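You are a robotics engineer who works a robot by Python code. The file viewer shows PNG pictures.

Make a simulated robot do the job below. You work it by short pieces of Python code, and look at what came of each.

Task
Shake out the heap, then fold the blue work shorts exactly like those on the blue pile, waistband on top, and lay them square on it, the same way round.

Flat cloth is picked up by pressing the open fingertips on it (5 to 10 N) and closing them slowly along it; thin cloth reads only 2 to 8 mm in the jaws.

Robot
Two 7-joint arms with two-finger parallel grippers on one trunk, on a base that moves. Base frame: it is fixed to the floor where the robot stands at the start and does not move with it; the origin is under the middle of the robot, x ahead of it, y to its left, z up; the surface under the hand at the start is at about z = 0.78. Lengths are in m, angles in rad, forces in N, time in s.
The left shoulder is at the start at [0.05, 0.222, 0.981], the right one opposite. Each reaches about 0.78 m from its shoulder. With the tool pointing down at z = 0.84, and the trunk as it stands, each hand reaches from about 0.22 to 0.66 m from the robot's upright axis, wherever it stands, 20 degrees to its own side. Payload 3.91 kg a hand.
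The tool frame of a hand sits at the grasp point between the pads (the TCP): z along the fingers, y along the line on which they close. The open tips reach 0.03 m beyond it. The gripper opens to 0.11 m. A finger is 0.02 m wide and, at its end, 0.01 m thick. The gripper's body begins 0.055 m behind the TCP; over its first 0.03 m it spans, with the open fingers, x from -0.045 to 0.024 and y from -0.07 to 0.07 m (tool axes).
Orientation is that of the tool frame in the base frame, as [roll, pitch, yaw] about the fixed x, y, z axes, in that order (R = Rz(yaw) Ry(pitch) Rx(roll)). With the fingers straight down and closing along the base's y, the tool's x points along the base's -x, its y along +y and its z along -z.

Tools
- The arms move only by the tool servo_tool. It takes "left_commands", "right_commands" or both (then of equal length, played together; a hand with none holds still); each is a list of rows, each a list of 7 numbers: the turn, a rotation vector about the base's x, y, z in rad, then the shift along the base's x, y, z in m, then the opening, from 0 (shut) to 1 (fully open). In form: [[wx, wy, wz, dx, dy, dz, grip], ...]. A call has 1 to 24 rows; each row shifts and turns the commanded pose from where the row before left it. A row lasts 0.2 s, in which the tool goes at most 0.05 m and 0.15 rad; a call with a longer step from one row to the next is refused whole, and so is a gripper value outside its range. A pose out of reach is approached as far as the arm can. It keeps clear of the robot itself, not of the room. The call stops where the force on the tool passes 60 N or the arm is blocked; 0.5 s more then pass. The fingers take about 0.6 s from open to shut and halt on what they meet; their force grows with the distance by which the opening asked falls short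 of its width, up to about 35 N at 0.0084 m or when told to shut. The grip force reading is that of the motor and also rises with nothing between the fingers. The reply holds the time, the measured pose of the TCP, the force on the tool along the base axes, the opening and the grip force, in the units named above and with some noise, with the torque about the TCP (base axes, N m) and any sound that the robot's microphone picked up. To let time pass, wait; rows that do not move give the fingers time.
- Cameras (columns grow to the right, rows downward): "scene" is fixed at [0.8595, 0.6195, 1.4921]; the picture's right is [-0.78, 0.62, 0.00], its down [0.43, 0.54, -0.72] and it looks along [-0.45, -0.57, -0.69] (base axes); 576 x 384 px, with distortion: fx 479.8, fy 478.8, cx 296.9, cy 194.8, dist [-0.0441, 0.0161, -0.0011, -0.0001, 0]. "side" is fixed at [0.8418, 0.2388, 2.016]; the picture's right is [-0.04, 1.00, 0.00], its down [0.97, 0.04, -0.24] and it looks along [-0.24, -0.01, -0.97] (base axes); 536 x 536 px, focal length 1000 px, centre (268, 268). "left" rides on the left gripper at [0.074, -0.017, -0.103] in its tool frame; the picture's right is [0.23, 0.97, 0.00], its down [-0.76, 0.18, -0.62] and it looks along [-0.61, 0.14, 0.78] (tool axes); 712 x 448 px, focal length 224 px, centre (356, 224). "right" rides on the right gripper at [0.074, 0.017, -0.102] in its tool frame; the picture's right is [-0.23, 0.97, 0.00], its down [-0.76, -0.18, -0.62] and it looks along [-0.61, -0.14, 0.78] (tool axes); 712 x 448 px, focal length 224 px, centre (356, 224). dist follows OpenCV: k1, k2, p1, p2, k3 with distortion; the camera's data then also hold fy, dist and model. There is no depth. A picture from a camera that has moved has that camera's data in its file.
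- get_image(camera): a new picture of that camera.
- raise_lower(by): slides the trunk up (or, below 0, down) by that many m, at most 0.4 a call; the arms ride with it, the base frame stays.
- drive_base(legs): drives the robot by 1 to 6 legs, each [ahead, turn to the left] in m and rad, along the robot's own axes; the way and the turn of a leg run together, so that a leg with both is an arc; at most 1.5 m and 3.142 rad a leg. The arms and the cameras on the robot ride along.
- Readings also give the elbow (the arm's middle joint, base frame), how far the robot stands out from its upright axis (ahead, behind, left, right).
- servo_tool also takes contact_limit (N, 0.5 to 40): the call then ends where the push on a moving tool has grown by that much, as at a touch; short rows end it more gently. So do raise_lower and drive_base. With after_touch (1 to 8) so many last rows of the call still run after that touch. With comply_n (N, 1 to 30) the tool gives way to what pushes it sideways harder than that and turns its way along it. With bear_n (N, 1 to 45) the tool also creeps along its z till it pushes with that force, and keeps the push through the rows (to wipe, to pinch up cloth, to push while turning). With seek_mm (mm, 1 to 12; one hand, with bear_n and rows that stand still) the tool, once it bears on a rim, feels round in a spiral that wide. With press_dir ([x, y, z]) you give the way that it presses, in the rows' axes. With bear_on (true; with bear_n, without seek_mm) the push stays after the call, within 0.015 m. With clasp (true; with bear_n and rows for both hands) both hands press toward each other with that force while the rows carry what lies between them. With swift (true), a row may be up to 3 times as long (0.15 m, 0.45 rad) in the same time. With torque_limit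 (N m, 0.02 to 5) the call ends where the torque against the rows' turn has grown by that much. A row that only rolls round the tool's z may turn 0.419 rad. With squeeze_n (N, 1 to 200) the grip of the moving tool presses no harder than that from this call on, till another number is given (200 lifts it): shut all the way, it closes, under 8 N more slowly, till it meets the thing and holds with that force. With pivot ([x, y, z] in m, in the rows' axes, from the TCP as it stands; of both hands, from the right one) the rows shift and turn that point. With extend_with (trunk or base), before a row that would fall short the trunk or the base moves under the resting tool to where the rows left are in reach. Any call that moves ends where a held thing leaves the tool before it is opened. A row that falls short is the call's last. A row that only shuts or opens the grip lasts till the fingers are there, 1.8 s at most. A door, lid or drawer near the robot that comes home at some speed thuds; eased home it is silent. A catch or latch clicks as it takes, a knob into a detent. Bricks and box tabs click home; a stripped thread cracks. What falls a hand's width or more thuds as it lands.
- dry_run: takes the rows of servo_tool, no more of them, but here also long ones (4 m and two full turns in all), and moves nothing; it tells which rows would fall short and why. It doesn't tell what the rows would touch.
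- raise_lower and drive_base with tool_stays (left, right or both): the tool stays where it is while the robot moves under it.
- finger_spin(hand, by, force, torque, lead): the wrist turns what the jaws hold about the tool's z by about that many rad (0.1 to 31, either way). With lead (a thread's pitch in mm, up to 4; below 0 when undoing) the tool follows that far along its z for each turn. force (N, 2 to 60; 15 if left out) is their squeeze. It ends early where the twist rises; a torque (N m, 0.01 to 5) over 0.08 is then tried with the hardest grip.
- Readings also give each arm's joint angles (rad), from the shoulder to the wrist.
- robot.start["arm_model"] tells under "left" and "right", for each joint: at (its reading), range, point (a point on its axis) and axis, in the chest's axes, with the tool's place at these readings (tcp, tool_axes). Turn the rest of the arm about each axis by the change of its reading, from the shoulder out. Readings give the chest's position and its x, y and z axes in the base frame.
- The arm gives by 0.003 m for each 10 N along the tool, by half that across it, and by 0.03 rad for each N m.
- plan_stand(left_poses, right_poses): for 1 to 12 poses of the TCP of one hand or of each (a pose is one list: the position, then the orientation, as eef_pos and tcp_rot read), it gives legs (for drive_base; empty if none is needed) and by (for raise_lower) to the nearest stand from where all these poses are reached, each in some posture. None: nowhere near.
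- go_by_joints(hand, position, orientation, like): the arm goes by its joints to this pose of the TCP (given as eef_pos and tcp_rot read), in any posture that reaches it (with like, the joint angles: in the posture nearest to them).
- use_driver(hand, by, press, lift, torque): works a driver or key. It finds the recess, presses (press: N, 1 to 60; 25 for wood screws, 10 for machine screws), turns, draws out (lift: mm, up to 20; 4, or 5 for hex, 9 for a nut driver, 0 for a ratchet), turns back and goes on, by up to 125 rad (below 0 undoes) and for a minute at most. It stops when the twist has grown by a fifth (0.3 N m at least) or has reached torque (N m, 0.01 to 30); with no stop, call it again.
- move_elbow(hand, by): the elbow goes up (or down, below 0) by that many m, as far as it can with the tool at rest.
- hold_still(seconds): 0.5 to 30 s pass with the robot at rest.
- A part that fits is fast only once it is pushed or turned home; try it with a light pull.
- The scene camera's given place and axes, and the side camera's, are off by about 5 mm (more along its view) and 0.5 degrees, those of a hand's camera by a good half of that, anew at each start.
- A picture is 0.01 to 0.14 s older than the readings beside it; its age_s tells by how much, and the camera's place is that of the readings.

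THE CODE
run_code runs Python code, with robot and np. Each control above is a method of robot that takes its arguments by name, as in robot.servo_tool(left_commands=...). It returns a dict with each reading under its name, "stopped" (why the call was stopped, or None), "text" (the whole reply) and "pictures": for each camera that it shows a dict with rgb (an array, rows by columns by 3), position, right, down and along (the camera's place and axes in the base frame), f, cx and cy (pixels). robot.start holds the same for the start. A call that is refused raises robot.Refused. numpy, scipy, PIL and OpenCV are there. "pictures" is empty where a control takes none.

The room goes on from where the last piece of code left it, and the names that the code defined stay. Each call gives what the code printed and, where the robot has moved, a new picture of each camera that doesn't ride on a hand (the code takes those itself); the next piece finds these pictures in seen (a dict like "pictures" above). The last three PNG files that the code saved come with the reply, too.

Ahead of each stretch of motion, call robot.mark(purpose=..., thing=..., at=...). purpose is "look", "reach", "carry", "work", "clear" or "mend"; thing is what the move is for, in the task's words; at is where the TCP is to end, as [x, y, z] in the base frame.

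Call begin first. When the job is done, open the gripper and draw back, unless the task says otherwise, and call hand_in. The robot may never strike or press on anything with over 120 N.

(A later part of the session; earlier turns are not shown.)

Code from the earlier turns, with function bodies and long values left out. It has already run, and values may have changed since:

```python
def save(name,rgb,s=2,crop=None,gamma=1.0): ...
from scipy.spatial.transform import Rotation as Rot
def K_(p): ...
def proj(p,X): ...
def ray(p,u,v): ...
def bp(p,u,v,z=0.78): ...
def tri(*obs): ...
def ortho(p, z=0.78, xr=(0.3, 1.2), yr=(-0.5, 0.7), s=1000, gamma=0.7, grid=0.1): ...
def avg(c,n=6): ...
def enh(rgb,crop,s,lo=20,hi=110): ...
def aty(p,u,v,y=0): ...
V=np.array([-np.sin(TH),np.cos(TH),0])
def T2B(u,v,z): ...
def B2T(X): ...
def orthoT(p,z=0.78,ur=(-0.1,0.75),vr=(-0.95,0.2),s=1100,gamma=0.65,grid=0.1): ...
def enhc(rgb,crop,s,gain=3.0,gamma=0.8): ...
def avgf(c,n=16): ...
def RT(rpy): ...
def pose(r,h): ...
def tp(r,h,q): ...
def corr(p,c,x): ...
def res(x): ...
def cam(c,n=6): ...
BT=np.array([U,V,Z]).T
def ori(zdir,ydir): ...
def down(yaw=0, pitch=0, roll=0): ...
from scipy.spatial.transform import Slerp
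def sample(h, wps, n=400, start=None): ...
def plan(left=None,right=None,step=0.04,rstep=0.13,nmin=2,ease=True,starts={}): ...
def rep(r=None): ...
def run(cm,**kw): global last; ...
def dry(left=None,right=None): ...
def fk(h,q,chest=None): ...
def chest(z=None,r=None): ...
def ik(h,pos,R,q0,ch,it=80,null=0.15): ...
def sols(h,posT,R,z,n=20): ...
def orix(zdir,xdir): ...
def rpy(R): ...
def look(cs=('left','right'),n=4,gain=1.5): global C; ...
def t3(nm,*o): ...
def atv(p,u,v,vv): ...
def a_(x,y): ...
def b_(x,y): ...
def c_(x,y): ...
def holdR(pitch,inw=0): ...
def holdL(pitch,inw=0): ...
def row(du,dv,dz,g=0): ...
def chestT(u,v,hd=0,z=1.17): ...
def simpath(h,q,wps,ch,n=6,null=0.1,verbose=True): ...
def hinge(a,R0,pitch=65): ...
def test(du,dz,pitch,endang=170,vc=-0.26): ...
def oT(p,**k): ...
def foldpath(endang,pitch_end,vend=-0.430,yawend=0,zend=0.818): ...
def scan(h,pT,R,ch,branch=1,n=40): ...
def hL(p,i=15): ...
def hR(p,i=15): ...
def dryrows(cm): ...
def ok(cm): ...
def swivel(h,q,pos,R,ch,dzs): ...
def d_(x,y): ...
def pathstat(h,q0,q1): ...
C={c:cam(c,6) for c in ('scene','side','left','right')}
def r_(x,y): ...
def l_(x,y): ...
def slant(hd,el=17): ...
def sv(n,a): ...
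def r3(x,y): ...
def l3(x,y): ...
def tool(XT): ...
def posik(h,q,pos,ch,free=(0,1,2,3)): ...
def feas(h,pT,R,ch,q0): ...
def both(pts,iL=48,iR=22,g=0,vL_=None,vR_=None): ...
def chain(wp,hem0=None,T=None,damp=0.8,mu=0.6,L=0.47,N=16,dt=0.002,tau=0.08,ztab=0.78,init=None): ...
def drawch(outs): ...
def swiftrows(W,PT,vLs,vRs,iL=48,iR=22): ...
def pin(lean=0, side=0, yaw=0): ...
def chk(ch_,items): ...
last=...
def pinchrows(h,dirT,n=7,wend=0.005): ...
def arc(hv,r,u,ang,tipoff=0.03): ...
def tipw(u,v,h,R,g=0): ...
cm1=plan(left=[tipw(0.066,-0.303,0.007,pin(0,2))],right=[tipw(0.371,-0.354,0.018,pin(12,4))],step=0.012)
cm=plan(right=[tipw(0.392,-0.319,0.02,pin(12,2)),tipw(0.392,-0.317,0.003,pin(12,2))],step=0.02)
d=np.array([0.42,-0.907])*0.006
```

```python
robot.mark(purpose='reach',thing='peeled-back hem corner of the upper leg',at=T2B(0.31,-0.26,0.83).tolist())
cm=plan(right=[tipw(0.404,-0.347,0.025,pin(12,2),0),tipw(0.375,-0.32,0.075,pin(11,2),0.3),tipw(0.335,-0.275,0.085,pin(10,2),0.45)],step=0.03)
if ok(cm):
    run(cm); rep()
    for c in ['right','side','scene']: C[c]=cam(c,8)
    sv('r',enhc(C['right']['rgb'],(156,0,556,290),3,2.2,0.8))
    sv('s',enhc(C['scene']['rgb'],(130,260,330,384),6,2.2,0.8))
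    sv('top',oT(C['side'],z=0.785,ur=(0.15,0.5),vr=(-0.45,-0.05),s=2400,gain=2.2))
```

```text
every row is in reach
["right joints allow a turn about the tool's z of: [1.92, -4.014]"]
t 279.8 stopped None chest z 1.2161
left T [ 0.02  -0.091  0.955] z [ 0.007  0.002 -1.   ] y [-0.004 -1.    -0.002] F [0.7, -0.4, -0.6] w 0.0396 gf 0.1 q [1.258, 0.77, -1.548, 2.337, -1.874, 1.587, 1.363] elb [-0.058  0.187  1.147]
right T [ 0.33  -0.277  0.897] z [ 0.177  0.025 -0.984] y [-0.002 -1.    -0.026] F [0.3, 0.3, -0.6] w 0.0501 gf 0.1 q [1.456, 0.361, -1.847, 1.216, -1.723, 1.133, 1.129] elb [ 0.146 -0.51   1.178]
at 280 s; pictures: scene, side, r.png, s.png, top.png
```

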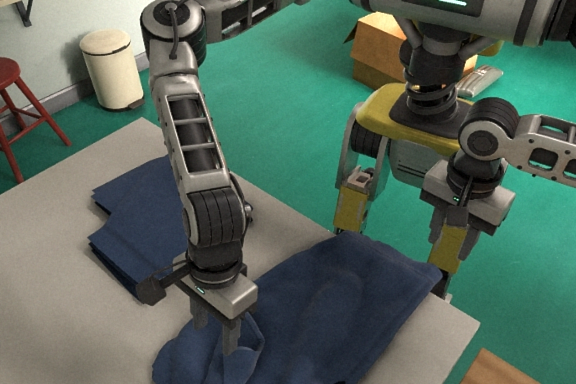

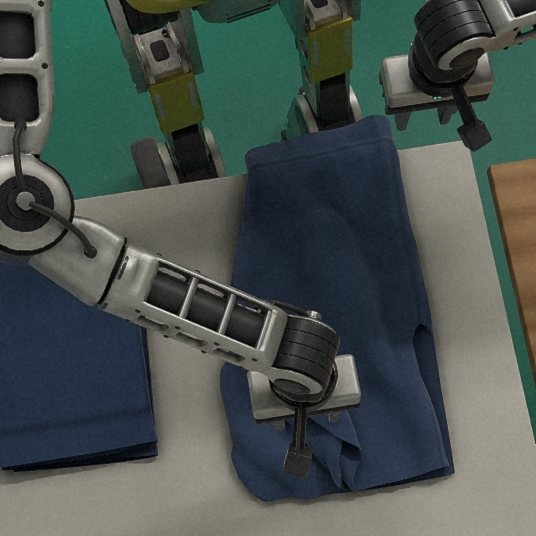

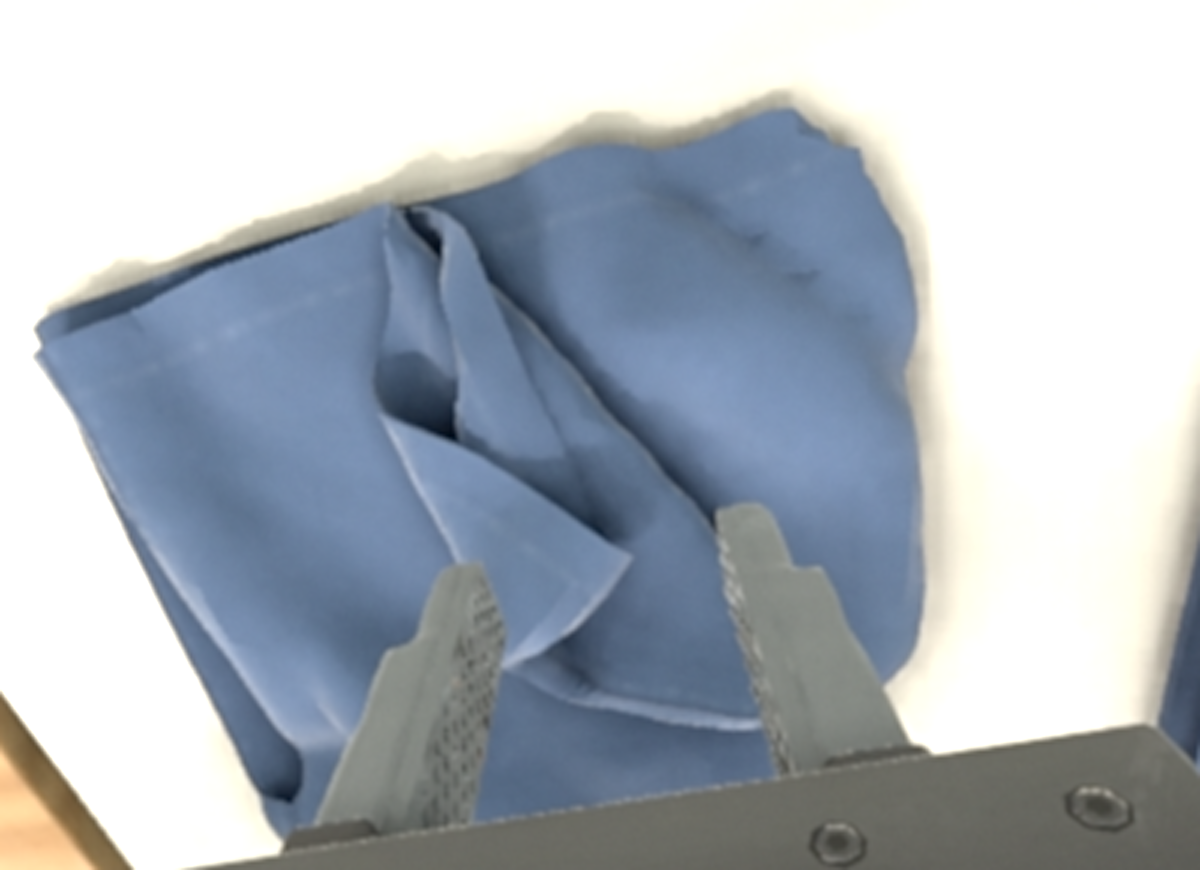

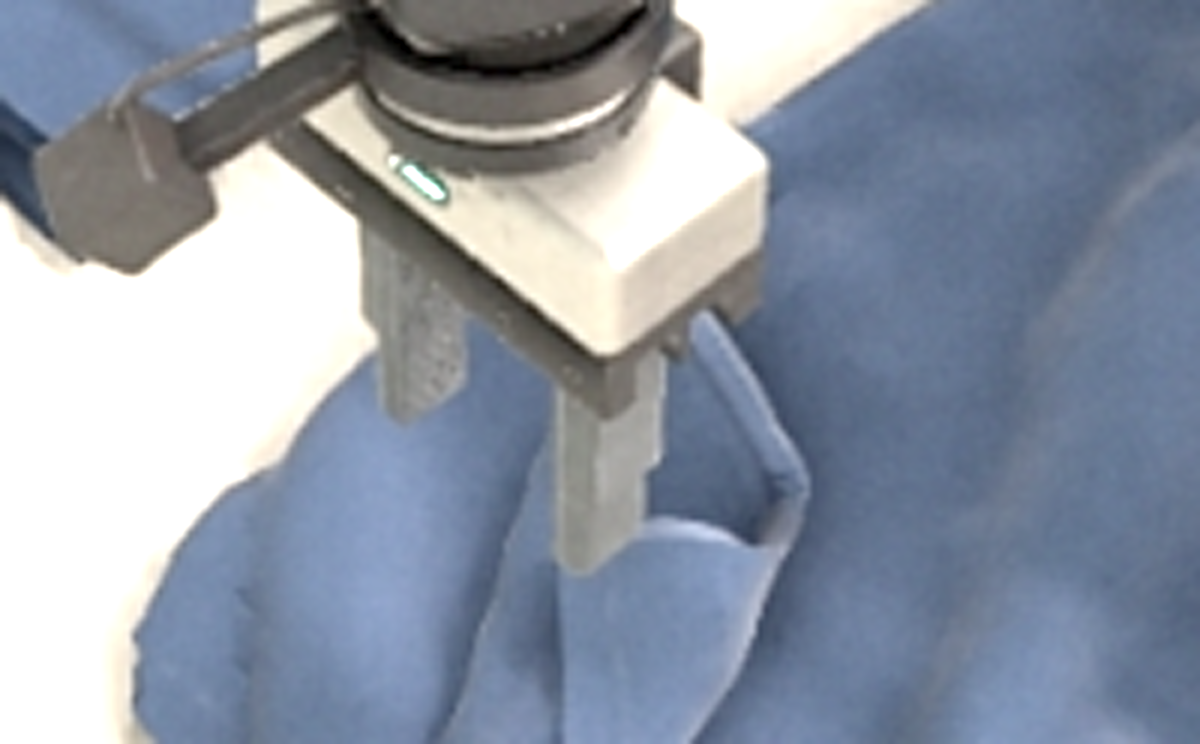

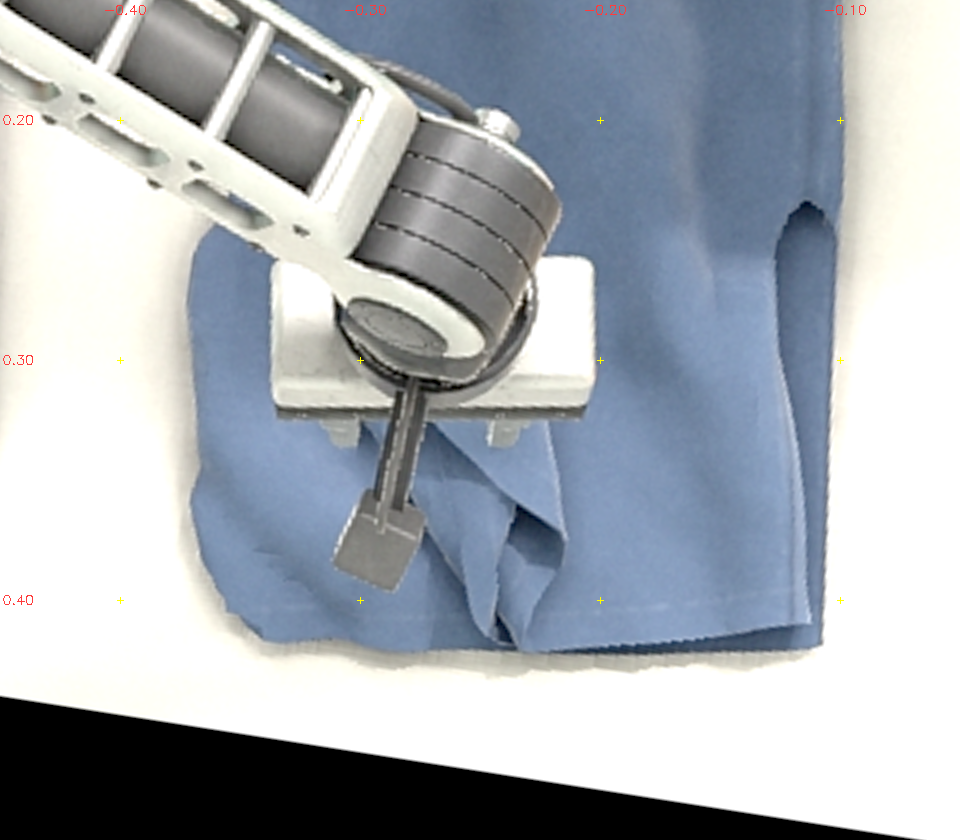

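```python
Rr=C['right']; S=C['side']; Sc=C['scene']
def r3(x,y): return (Rr,156+x/3,y/3)
def sT(u,v,z=0.785):
    q=proj(S,T2B(u,v,z)); q=np.array(q).ravel(); return (S,q[0],q[1])
def s6(x,y): return (Sc,130+x/6,260+y/6)
t3('tip',r3(633,555),sT(0.3165,-0.277))
t3('base near',r3(505,668),s6(770,548))
t3('base near side',r3(505,668),sT(0.29,-0.229))
t3('base far',r3(382,410),sT(0.376,-0.214))
t3('hem mid',r3(458,440),sT(0.360,-0.235))
t3('seam',r3(590,697),s6(805,485))
```

```text
tip [ 0.318 -0.277  0.8  ] [0.0006, 0.0006]
base near [ 0.296 -0.232  0.824] [0.0019, 0.0019]
base near side [ 0.295 -0.231  0.819] [0.0011, 0.0011]
base far [ 0.377 -0.216  0.81 ] [0.0001, 0.0001]
hem mid [ 0.364 -0.237  0.815] [0.0019, 0.0019]
seam [ 0.265 -0.249  0.794] [0.0007, 0.0007]
at 280 s; pictures: none, as the robot has not moved
```

```python
Rg=pin(0,0,79)
cm=plan(right=[tipw(0.325,-0.26,0.06,pin(3,0,55),0.55),tipw(0.3235,-0.255,0.035,Rg,0.56),tipw(0.3235,-0.255,0.012,Rg,0.56)],step=0.025,rstep=0.145)
print(len(cm['right_commands']))
if ok(cm):
    run(cm); rep()
    for c in ['right']: C[c]=cam(c,4)
    sv('r',enhc(C['right']['rgb'],(206,60,506,290),4,2.2,0.8))
```

```text
12
every row is in reach
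["right joints allow a turn about the tool's z of: [3.491, -2.443]"]
t 282.7 stopped None chest z 1.2161
left T [ 0.02  -0.091  0.955] z [ 0.009  0.002 -1.   ] y [-0.004 -1.    -0.002] F [0.8, -0.4, -0.6] w 0.0396 gf 0.1 q [1.258, 0.77, -1.548, 2.337, -1.874, 1.587, 1.363] elb [-0.058  0.187  1.147]
right T [ 0.323 -0.256  0.827] z [-0.002 -0.003 -1.   ] y [ 0.982 -0.189 -0.002] F [-1.2, -0.1, 1.4] w 0.06 gf 0.1 q [1.285, 0.126, -1.813, 0.752, -1.569, 1.18, -0.525] elb [ 0.134 -0.442  1.128]
at 283 s; pictures: scene, side, r.png
```

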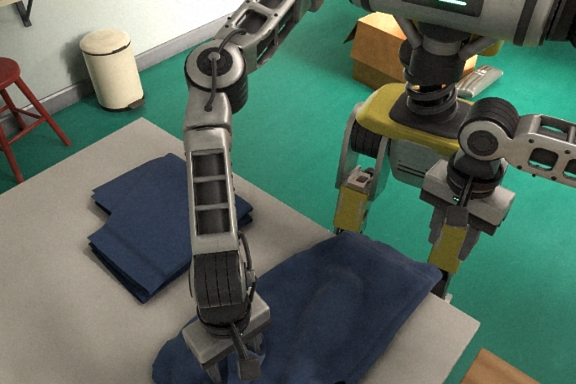

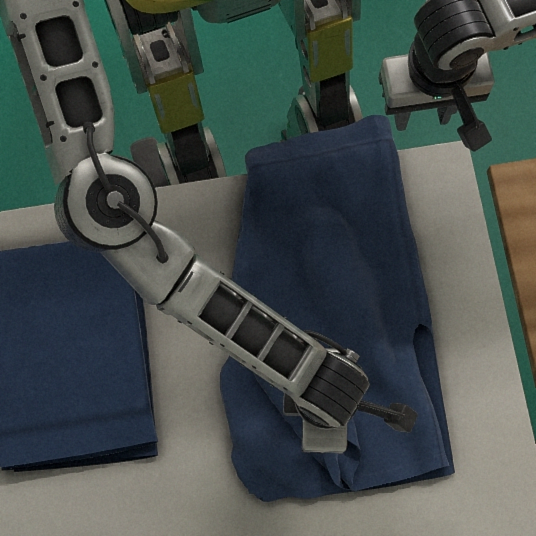

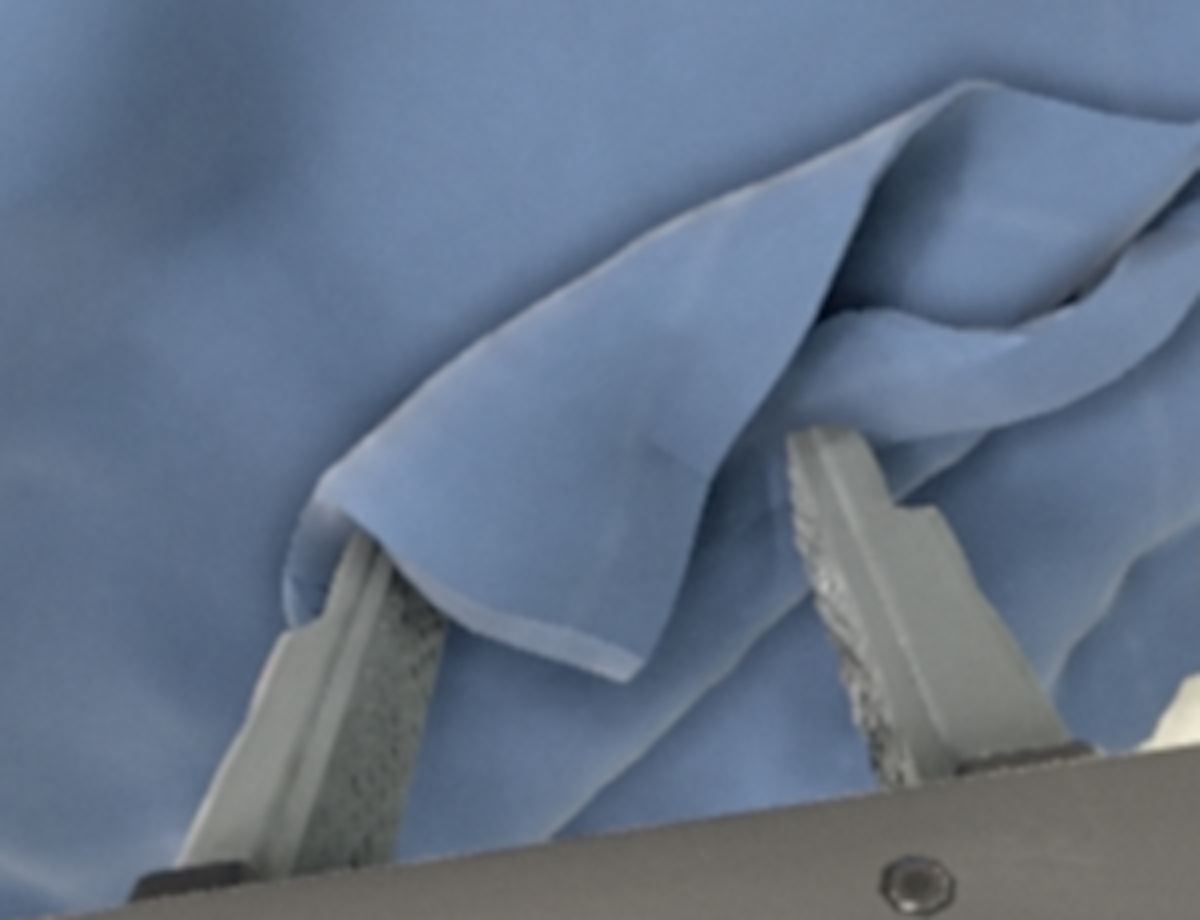

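```python
run({'right_commands':[row(0,0,0.0003,g) for g in (0.45,0.34,0.23,0.12)]+[row(0,0,0,0)]}); rep()
C['right']=cam('right',3); sv('r0',enhc(C['right']['rgb'],(206,60,506,290),3,2.2,0.8))
if last['right_gripper_width']>0.0012:
    robot.mark(purpose='work',thing='hem corner of the upper leg: lay it on the lower one',at=T2B(0.408,-0.352,0.82).tolist())
    Rl=lambda ln,yw: Rot.from_rotvec(-V*np.radians(ln)).as_matrix()@pin(0,0,yw)
    cm=plan(right=[tipw(0.33,-0.263,0.045,Rl(2,83)),tipw(0.365,-0.305,0.06,Rl(9,100)),tipw(0.40,-0.343,0.03,Rl(16,118))],step=0.02)
    if ok(cm):
        run(cm); rep()
        for c in ['right','side']: C[c]=cam(c,4)
        sv('r',enhc(C['right']['rgb'],(56,0,656,300),2,2.2,0.8))
        sv('top',oT(C['side'],z=0.785,ur=(-0.08,0.52),vr=(-0.5,0.05),s=1600,gain=2.2))
```

```text
["right joints allow a turn about the tool's z of: [3.491, -2.443]"]
t 289.9 stopped None chest z 1.2161
left T [ 0.02  -0.091  0.955] z [ 0.009  0.002 -1.   ] y [-0.004 -1.    -0.002] F [0.6, -0.5, -0.7] w 0.0396 gf 0.1 q [1.258, 0.77, -1.548, 2.337, -1.874, 1.587, 1.363] elb [-0.058  0.187  1.147]
right T [ 0.324 -0.255  0.828] z [-0.002 -0.003 -1.   ] y [ 0.982 -0.188 -0.002] F [-0.4, 0.6, 0.2] w 0.003 gf 9.5 q [1.288, 0.129, -1.813, 0.759, -1.569, 1.18, -0.522] elb [ 0.135 -0.443  1.128]
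every row is in reach
["right joints allow a turn about the tool's z of: [4.189, -1.745]"]
t 292.2 stopped None chest z 1.2161
left T [ 0.02  -0.09   0.955] z [ 0.009  0.002 -1.   ] y [-0.004 -1.    -0.002] F [0.7, -0.7, -0.4] w 0.0396 gf 0.0 q [1.258, 0.77, -1.548, 2.337, -1.874, 1.587, 1.363] elb [-0.058  0.187  1.147]
right T [ 0.392 -0.343  0.844] z [ 0.276 -0.008 -0.961] y [0.851 0.467 0.241] F [-0.8, 0.5, 0.2] w 0.003 gf 9.0 q [1.349, 0.365, -1.885, 0.939, -1.758, 0.953, -1.141] elb [ 0.14  -0.513  1.148]
at 292 s; pictures: scene, side, r0.png, r.png, top.png
```

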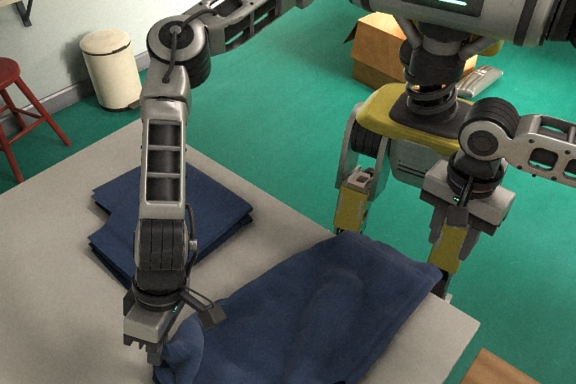

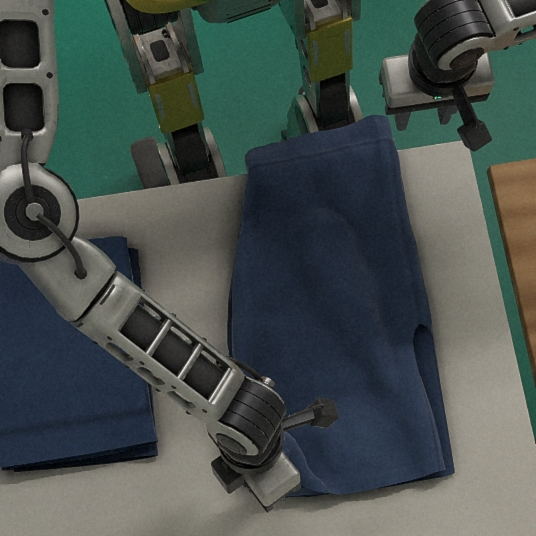

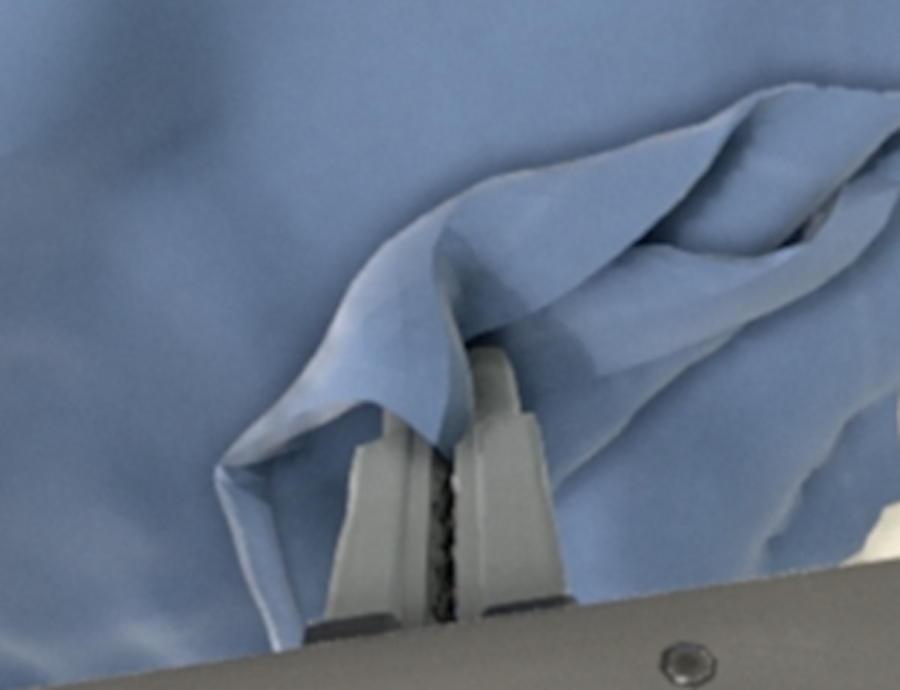

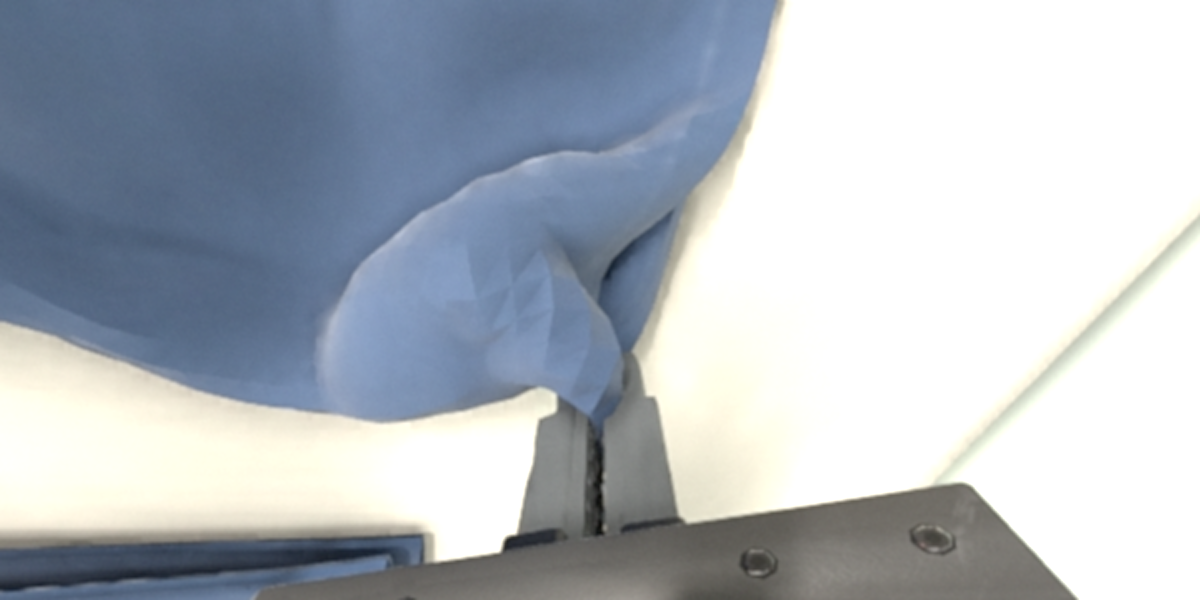

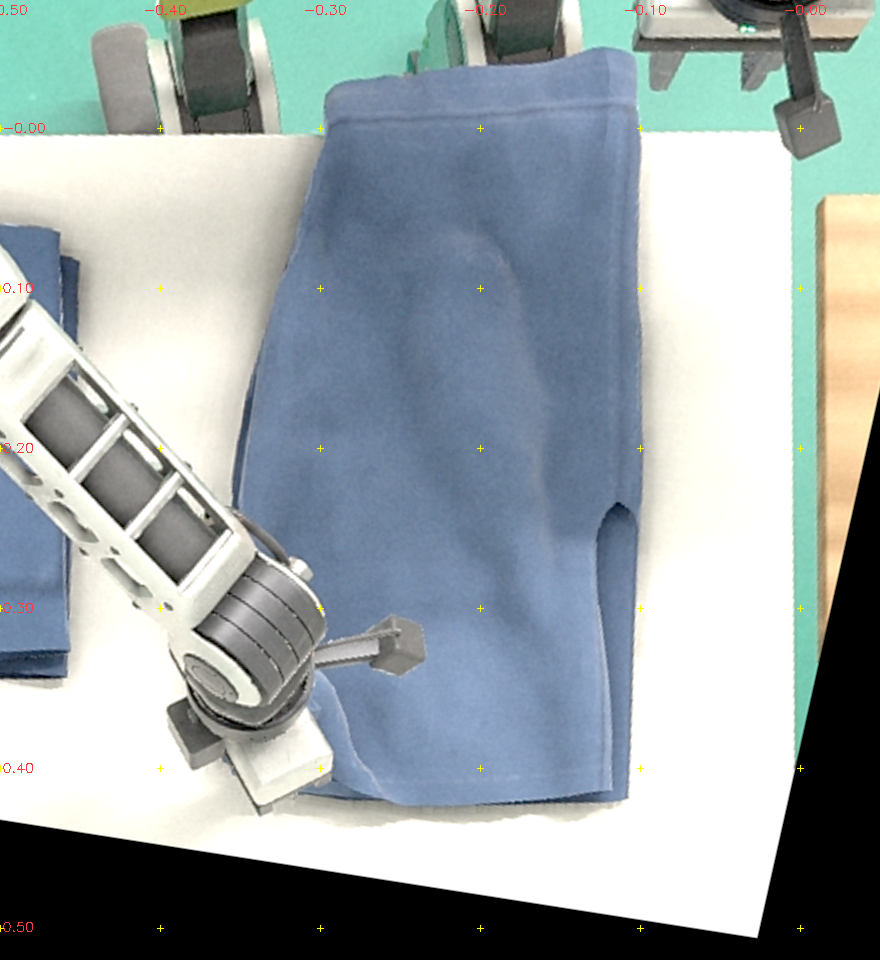

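```python
cm=plan(right=[tipw(0.418,-0.364,0.014,Rl(19,122)),tipw(0.424,-0.371,0.007,Rl(20,122))],step=0.01)
if ok(cm):
    run(cm); rep()
    for c in ['right','side']: C[c]=cam(c,4)
    sv('r',enhc(C['right']['rgb'],(56,0,656,300),2,2.2,0.8))
    sv('top',oT(C['side'],z=0.785,ur=(-0.08,0.52),vr=(-0.5,0.05),s=1600,gain=2.2))
```

```text
every row is in reach
["right joints allow a turn about the tool's z of: [4.363, -1.571]"]
t 293.8 stopped None chest z 1.2161
left T [ 0.02  -0.091  0.955] z [ 0.009  0.002 -1.   ] y [-0.004 -1.    -0.002] F [0.6, -0.6, -0.3] w 0.0396 gf 0.0 q [1.258, 0.77, -1.548, 2.337, -1.874, 1.587, 1.363] elb [-0.058  0.187  1.147]
right T [ 0.413 -0.371  0.821] z [ 0.34   0.009 -0.94 ] y [0.794 0.532 0.293] F [-2.5, 0.8, 0.2] w 0.003 gf 9.9 q [1.288, 0.372, -1.88, 0.826, -1.77, 0.827, -1.299] elb [ 0.136 -0.516  1.131]
at 294 s; pictures: scene, side, r.png, top.png
```

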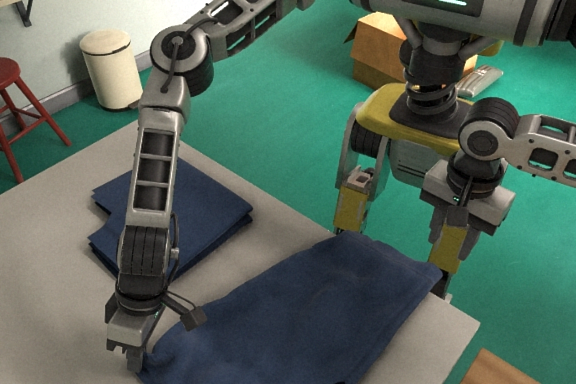

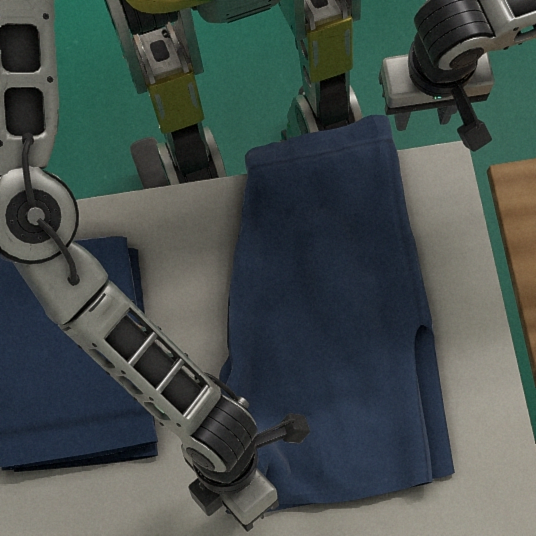

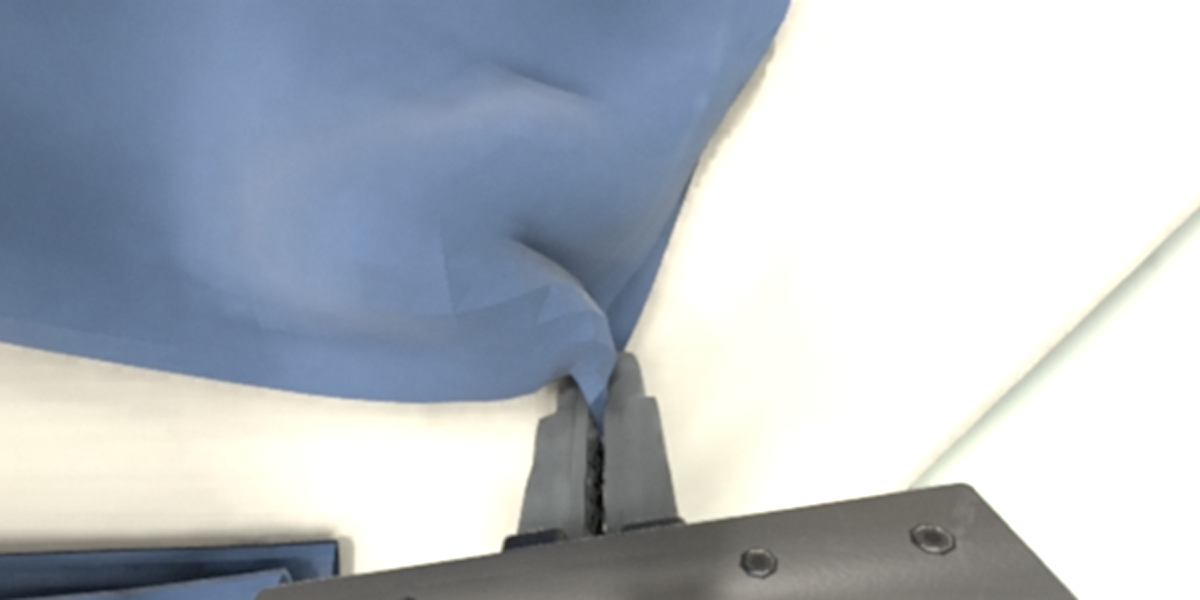

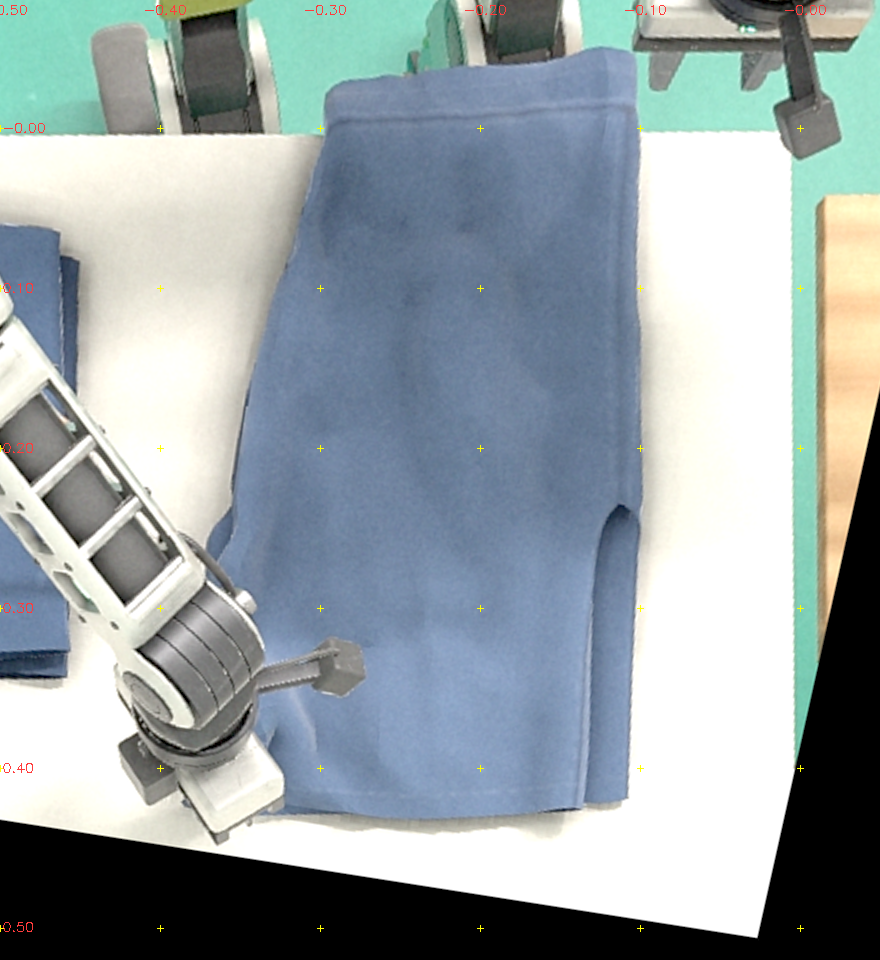

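```python
robot.mark(purpose='clear',thing='hem corner of the upper leg',at=T2B(0.06,-0.40,0.95).tolist())
run({'right_commands':[row(0,0,0.001,0.12),row(0.001,-0.001,0.003,0.24),row(0.001,-0.002,0.008,0.32)]})
cm=plan(right=[tipw(0.425,-0.378,0.06,Rl(18,120),0.36),((0.26,-0.39,0.94),holdR(18,15),0.5),((0.08,-0.38,0.96),holdR(20,35),0.6)],
        left=[((0.02,-0.09,0.957),Slerp([0,1],Rot.from_matrix([pose(last,'left')[1],holdL(20,35)]))(0.1).as_matrix(),0.36),((0.02,-0.07,0.96),Slerp([0,1],Rot.from_matrix([pose(last,'left')[1],holdL(20,35)]))(0.55).as_matrix(),0.5),((0.015,-0.04,0.96),holdL(20,35),0.6)],step=0.04)
print(len(cm['left_commands']))
if ok(cm):
    run(cm); rep()
    for c in ['side','scene']: C[c]=cam(c,4)
    sv('top',oT(C['side'],z=0.785,ur=(-0.08,0.52),vr=(-0.5,0.05),s=1600,gain=2.2))
for bu in(-0.48,-0.44):
  for cz in(0.87,0.95):
    ch_=chestT(bu,-0.29,0,cz); print(bu,cz)
    for iw in(50,35):
        scan('left',(-0.035,-0.10,0.772),holdL(88,iw),ch_,1,10); scan('right',(-0.035,-0.285,0.772),holdR(88,iw),ch_,1,10)
```

```text
["right joints allow a turn about the tool's z of: [4.363, -1.571]"]
15
left hand would fall short: row 7, 9 (row 7: joint 4 at its end (1 is at the shoulder); short by 0.003 m and 0.07 rad; another posture of the arm reaches the last pose; with extend_with the robot looks for a place from which the rows are in reach)
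right hand w
-0.48 0.87
   left margin 0.35 [ 0.07  0.51  0.16  2.17 -1.6   0.92 -2.22] elb [-0.393  0.081  0.614]
   left margin 0.35 [ 0.93  1.42 -1.23  2.17 -2.43 -0.21 -0.95] elb [-0.376  0.224  0.837]
   right margin 0.31 [ 0.36  0.36 -0.56  2.21 -2.53  0.69 -1.53] elb [-0.316 -0.607  0.611]
   right margin 0.31 [ 0.83  0.73 -1.11  2.21  0.04 -0.49  2.59] elb [-0.252 -0.697  0.718]
   left margin 0.18 [ 0.01  1.05 -0.19  2.33 -2.57  0.3  -1.06] elb [-0.409  0.189  0.72 ]
   left margin 0.00 [ 0.37  1.34 -0.67  2.33 -0.46 -0.28 -3.  ] elb [-0.387  0.219  0.802]
   right margin 0.24 [ 0.47  0.42 -0.83  2.27 -0.09 -0.84  2.27] elb [-0.291 -0.62   0.629]
-0.48 0.95
   left margin 0.48 [ 0.5   1.29 -0.99  2.03  0.62  0.31  2.08] elb [-0.373  0.213  0.868]
   left margin 0.45 [ 0.61  1.31 -1.12  2.03 -2.42 -0.33 -1.16] elb [-0.368  0.215  0.877]
   right margin 0.44 [ 0.18  0.36 -0.57  2.07 -2.4   0.46 -1.82] elb [-0.363 -0.606  0.675]
   right margin 0.44 [ 0.14  0.3  -0.52  2.07  0.8  -0.51  1.21] elb [-0.372 -0.59   0.668]
   left margin 0.33 [ 0.15  1.19 -0.65  2.19  2.02  0.24  0.56] elb [-0.397  0.204  0.831]
   left margin 0.33 [-0.15  0.84 -0.19  2.19  1.01 -0.18  1.36] elb [-0.44   0.152  0.748]
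   right margin 0.26 [ 0.59  0.6  -1.19  2.13  2.6   0.71 -0.28] elb [-0.281 -0.666  0.742]
   right margin 0.38 [ 0.06  0.19 -0.59  2.13  0.06 -0.53  1.73] elb [-0.396 -0.558  0.657]
-0.44 0.87
   left margin 0.21 [-0.08  0.49  0.26  2.3  -1.59  0.94 -2.21] elb [-0.39   0.077  0.609]
   left margin 0.21 [ 0.64  1.54 -1.01  2.3  -2.18 -0.25 -1.22] elb [-0.366  0.229  0.855]
   right margin 0.17 [ 0.23  0.33 -0.55  2.35 -2.61  0.75 -1.52] elb [-0.307 -0.6    0.597]
   right margin 0.17 [ 0.7   0.73 -1.06  2.35  0.01 -0.58  2.54] elb [-0.232 -0.698  0.698]
   left margin 0.05 [-0.19  0.56  0.17  2.46 -2.08  0.68 -1.81] elb [-0.418  0.093  0.62 ]
   left margin 0.05 [-0.85  1.68  0.37  2.46 -0.97 -0.51 -2.41] elb [-0.348  0.227  0.883]
   right margin 0.00 [ 0.68  0.59 -1.13  2.4   2.86  0.98 -0.5 ] elb [-0.222 -0.662  0.674]
   right margin 0.11 [ 0.34  0.38 -0.81  2.4  -0.15 -0.9   2.19] elb [-0.283 -0.609  0.609]
-0.44 0.95
   left margin 0.36 [-0.19  0.3   0.27  2.16 -1.54  1.01 -2.56] elb [-0.424  0.025  0.668]
   left margin 0.19 [-0.02  1.3  -0.51  2.16 -2.67 -0.28 -1.  ] elb [-0.375  0.216  0.86 ]
   right margin 0.32 [ 0.03  0.33 -0.54  2.2  -2.47  0.5  -1.84] elb [-0.363 -0.6    0.666]
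   right margin 0.32 [-0.02  0.24 -0.47  2.2   0.76 -0.58  1.13] elb [-0.378 -0.574  0.659]
   left margin 0.21 [-0.01  1.3  -0.62  2.3   1.88  0.36  0.68] elb [-0.375  0.216  0.859]
   right margin 0.26 [ 0.43  0.6  -1.13  2.25  2.56  0.75 -0.39] elb [-0.275 -0.664  0.721]
   right margin 0.26 [-0.08  0.17 -0.59  2.25  0.01 -0.54  1.67] elb [-0.398 -0.552  0.655]
at 295 s; pictures: scene, side
```

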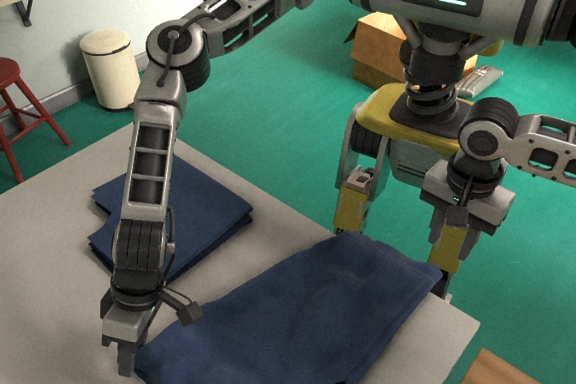

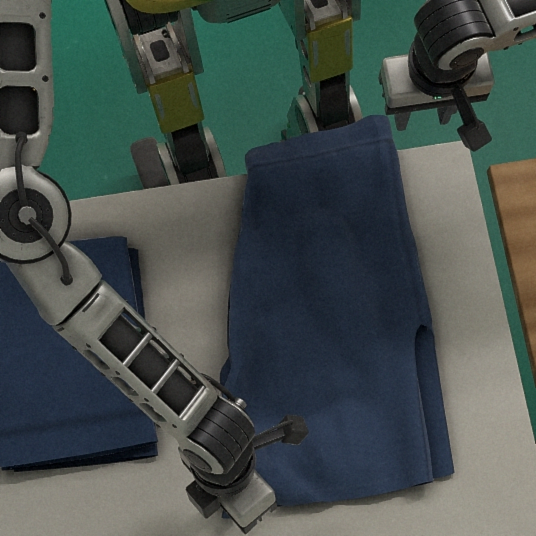

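```python
def relto(pT,R,fut,ch=None):
    c0,C0=ch or chest(); c1,C1=fut
    M=C0@C1.T
    return B2T(c0+M@(T2B(*pT)-c1)),M@R
fut=chestT(-0.51,-0.30,0,0.88)
def pre(h,iw,pt=86,back=0.05,p=None):
    R=(holdL if h=='left' else holdR)(pt,iw); p=np.array(p if p is not None else ((-0.035,-0.10,0.775) if h=='left' else (-0.035,-0.285,0.775)))
    return p-back*(BT.T@R[:,2]),R
for iw in (50,60):
    pl,Rl_=relto(*pre('left',iw),fut); pr,Rr_=relto(*pre('right',iw),fut); print(pl,pr)
    for mid in (30,45):
        _,Rlm=relto((0,0,0),holdL(mid,iw),fut); _,Rrm=relto((0,0,0),holdR(mid,iw),fut)
        cm=plan(right=[tipw(0.425,-0.378,0.06,Rl(18,120),0.36),((0.31,-0.34,1.0),Rrm,0.5),(pr,Rr_,0.6)],
            left=[((0.04,-0.08,0.965),pin(3,-5,-12),0.36),((0.10,-0.02,1.03),Rlm,0.5),(pl,Rl_,0.6)],step=0.045,rstep=0.14)
        print(iw,mid,len(cm['left_commands']),dryrows(cm)[:420])
```

```text
[0.148 0.048 1.113] [ 0.199 -0.209  1.113]
50 30 22 every row is in reach
50 45 21 every row is in reach
[0.154 0.054 1.113] [ 0.207 -0.212  1.113]
60 30 23 every row is in reach
60 45 22 every row is in reach
at 295 s; pictures: scene, side
```

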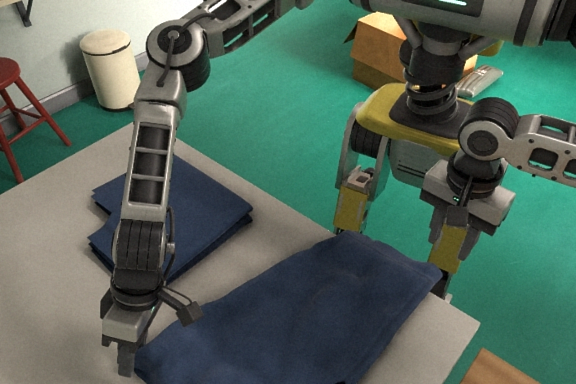

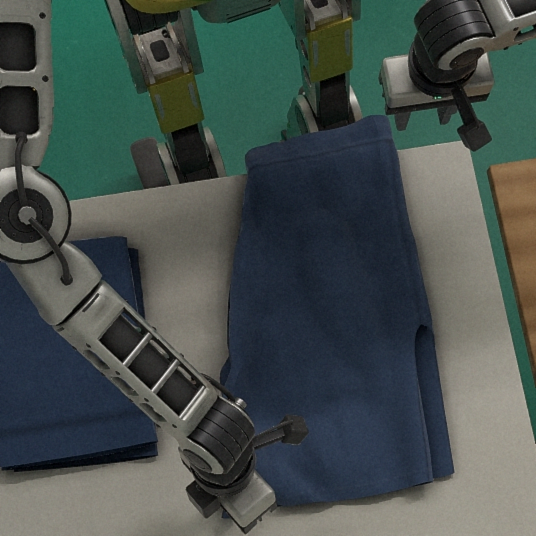

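```python
iw,mid=50,45
pl,Rl_=relto(*pre('left',iw),fut); pr,Rr_=relto(*pre('right',iw),fut)
_,Rlm=relto((0,0,0),holdL(mid,iw),fut); _,Rrm=relto((0,0,0),holdR(mid,iw),fut)
cm=plan(right=[tipw(0.425,-0.378,0.06,Rl(18,120),0.36),((0.31,-0.34,1.0),Rrm,0.5),(pr,Rr_,0.6)],
    left=[((0.04,-0.08,0.965),pin(3,-5,-12),0.36),((0.10,-0.02,1.03),Rlm,0.5),(pl,Rl_,0.6)],step=0.045,rstep=0.14)
robot.mark(purpose='reach',thing='waistband overhanging the table edge',at=T2B(-0.035,-0.285,0.775).tolist())
if ok(cm):
    run(cm); rep()
    if not last['stopped']:
        last=robot.drive_base(legs=[[-0.272,-0.209]]); rep(); print(B2T(last['chest position']),BT.T@np.array(last['chest axes'][0]))
    for c in ['side','scene']: C[c]=cam(c,4)
    sv('top',oT(C['side'],z=0.785,ur=(-0.12,0.48),vr=(-0.5,0.05),s=1600,gain=2.2))
```

```text
every row is in reach
["left joints allow a turn about the tool's z of: [0.698, -6.283]", "right joints allow a turn about the tool's z of: [6.283, -0.873]"]
t 301.2 stopped None chest z 1.1418
left T [0.148 0.048 1.114] z [ 0.778 -0.625 -0.064] y [-0.086 -0.005 -0.996] F [-1.1, -0.5, 2.0] w 0.0645 gf 0.0 q [1.768, 1.581, -1.824, 2.145, -0.096, 0.309, -3.039] elb [-0.275  0.251  1.141]
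right T [ 0.2   -0.208  1.113] z [ 0.485  0.873 -0.045] y [0.073 0.011 0.997] F [-1.8, -2.1, 0.0] w 0.0666 gf 0.1 q [2.136, 0.754, -2.283, 2.295, -0.532, -0.642, -2.292] elb [ 0.085 -0.63   1.253]
t 303.4 stopped None chest z 1.1348
left T [-0.067 -0.068  1.113] z [ 0.625 -0.779 -0.052] y [-0.078  0.004 -0.997] F [0.4, 0.3, 1.1] w 0.0645 gf 0.1 q [1.789, 1.583, -1.831, 2.145, -0.091, 0.309, -3.03] elb [-0.436  0.224  1.133]
right T [-0.074 -0.33   1.113] z [ 0.662  0.748 -0.047] y [ 0.073 -0.002  0.997] F [-2.3, -0.3, -1.9] w 0.0666 gf 0.1 q [2.166, 0.761, -2.283, 2.302, -0.508, -0.628, -2.293] elb [-0.281 -0.718  1.251]
[-0.516 -0.295  1.135] [ 1.    -0.024  0.   ]
at 303 s; pictures: scene, side, top.png
```

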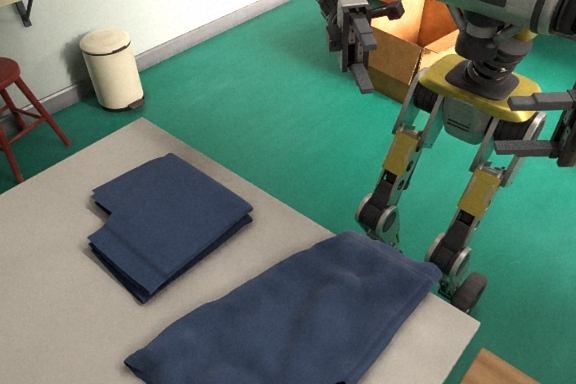

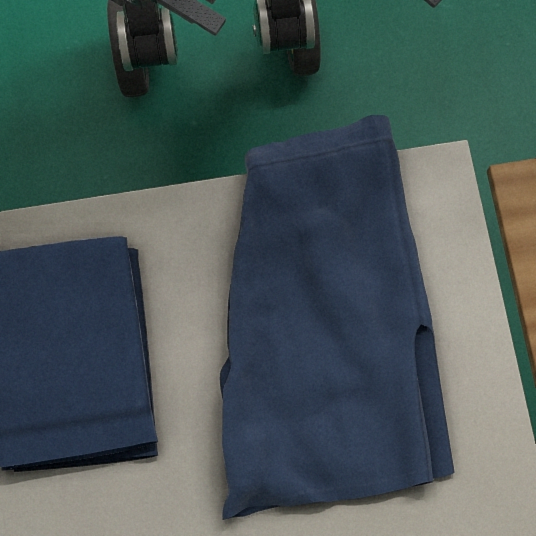

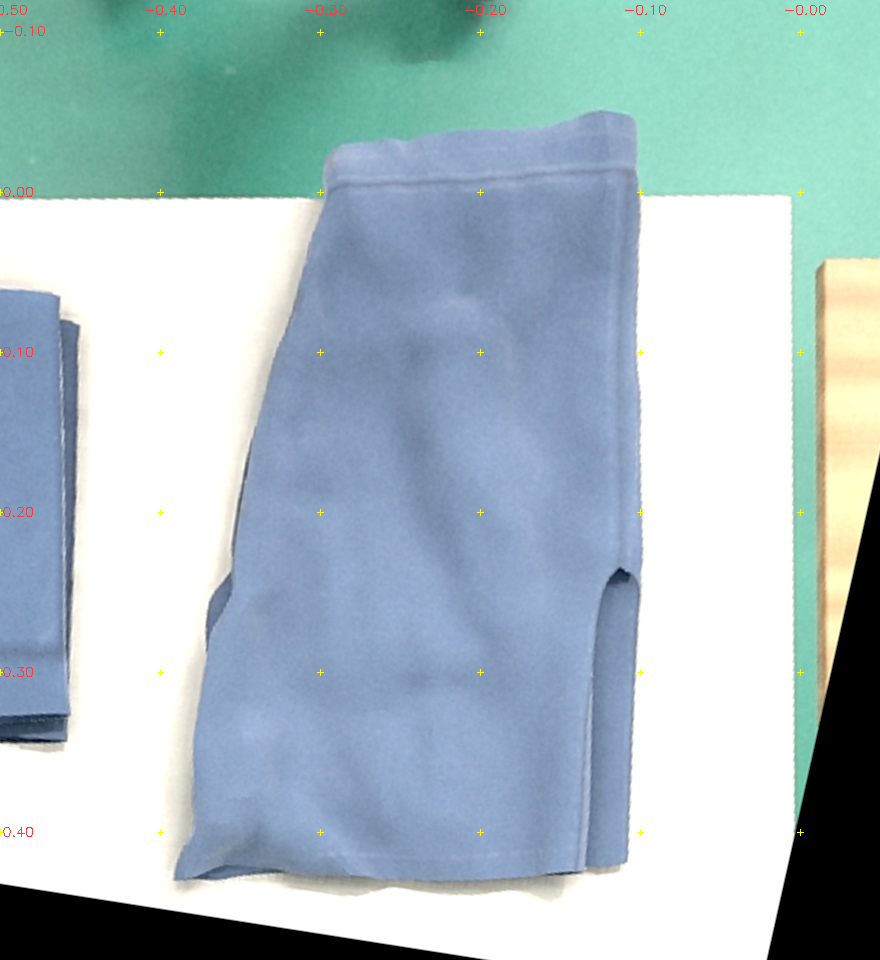

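```python
for h in('left','right'):
    p,R=pose(last,h); swivel(h,last[h+'_joint angles'],p,R,chest(),[-0.03,-0.06,-0.1,-0.15,-0.2,-0.25,-0.3,-0.35])
```

```text
left -0.03 [ 3.02  1.68 -3.    2.15 -0.46  0.34 -2.7 ] [-0.437  0.221  1.103]
left -0.06 [ 3.11  1.79 -3.02  2.15 -0.75  0.4  -2.45] [-0.436  0.217  1.073]
left -0.1 [ 3.17  1.93 -3.    2.15 -1.02  0.52 -2.23] [-0.431  0.205  1.033]
left -0.15 [ 3.25  2.13 -2.95  2.15 -1.25  0.71 -2.08] [-0.418  0.179  0.983]
left -0.2 [ 3.33  2.37 -2.88  2.15 -1.43  0.95 -2.  ] [-0.396  0.136  0.933]
left -0.25 [ 3.52  2.8  -2.71  2.15 -1.68  1.43 -2.  ] [-0.338  0.029  0.883]
left -0.3 [ 3.59  2.99 -2.63  2.15 -1.78  1.63 -2.01] [-0.317 -0.024  0.878]
left -0.35 [ 3.55  3.01 -2.65  2.16 -1.76  1.63 -1.97] [-0.325 -0.028  0.873]
right -0.03 [ 2.03  0.83 -2.13  2.3  -0.4  -0.57 -2.48] [-0.28  -0.731  1.221]
right -0.06 [ 1.89  0.88 -1.97  2.3  -0.28 -0.54 -2.68] [-0.28  -0.741  1.191]
right -0.1 [ 1.67  0.92 -1.73  2.3  -0.09 -0.51 -2.97] [-0.281 -0.748  1.151]
right -0.15 [ 1.38  0.92 -1.41  2.3   0.16 -0.52 -3.34] [-0.283 -0.748  1.101]
right -0.2 [ 1.11  0.86 -1.11  2.3   0.38 -0.56 -3.68] [-0.287 -0.738  1.051]
right -0.25 [ 0.88  0.76 -0.85  2.3   0.55 -0.65 -3.99] [-0.293 -0.717  1.001]
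right -0.3 [ 0.69  0.6  -0.63  2.3   0.67 -0.78 -4.26] [-0.301 -0.681  0.951]
right -0.35 [ 0.53  0.35 -0.42  2.3   0.74 -0.97 -4.56] [-0.314 -0.617  0.901]
at 303 s; pictures: none, as the robot has not moved
```

```python
vL,vR=-0.108,-0.28
b=both([(-0.035,1.11,88)],50,50)
print(dryrows(plan(**b,step=0.02))[:400])
b=both([(-0.035,1.11,88),(-0.07,1.11,60),(-0.11,1.11,35),(-0.08,1.05,5),(-0.03,0.915,-25)],50,50)
cm=plan(**b,step=0.04); print(len(cm['left_commands']),dryrows(cm)[:600])
for h,like in(('left',[0.07,0.51,0.16,2.17,-1.6,0.92,-2.22]),('right',[0.36,0.36,-0.56,2.21,-2.53,0.69,-1.53])):
    p,R=pose(last,h); q,ep,er,el=ik(h,p,R,like,chest(),null=0); print(h,q.round(2),ep,B2T(el)); print(pathstat(h,np.array(last[h+'_joint angles']),q))
```

```text
left hand would fall short: row 1, 2 (row 1: joint 7 at its end (1 is at the shoulder); short by 0.006 m and 0.0 rad; another posture of the arm reaches the last pose; with extend_with the robot looks for a place from which the rows are in reach)
18 left hand would fall short: row 1, 2 (row 1: joint 7 at its end (1 is at the shoulder); short by 0.022 m and 0.017 rad; another posture of the arm reaches the last pose; with extend_with the robot looks for a place from which the rows are in reach)
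left [ 0.23  0.68  0.29  2.15 -1.49  1.05 -1.99] 2.7755575615628914e-16 [-0.386  0.116  0.918]
(0.155, 0.0, array([[-0.067, -0.067,  1.113],
       [-0.093, -0.146,  1.132],
       [-0.118, -0.195,  1.144],
       [-0.123, -0.204,  1.155],
       [-0.098, -0.164,  1.154],
       [-0.067, -0.068,  1.113]]))
right [ 0.54  0.38 -0.43  2.3  -2.41  0.96 -1.39] 6.206335383118183e-17 [-0.313 -0.624  0.904]
(0.228, 0.001, array([[-0.074, -0.33 ,  1.113],
       [-0.176, -0.233,  1.117],
       [-0.247, -0.2  ,  1.133],
       [-0.248, -0.199,  1.15 ],
       [-0.177, -0.231,  1.155],
       [-0.074, -0.33 ,  1.113]]))
at 303 s; pictures: scene, side
```

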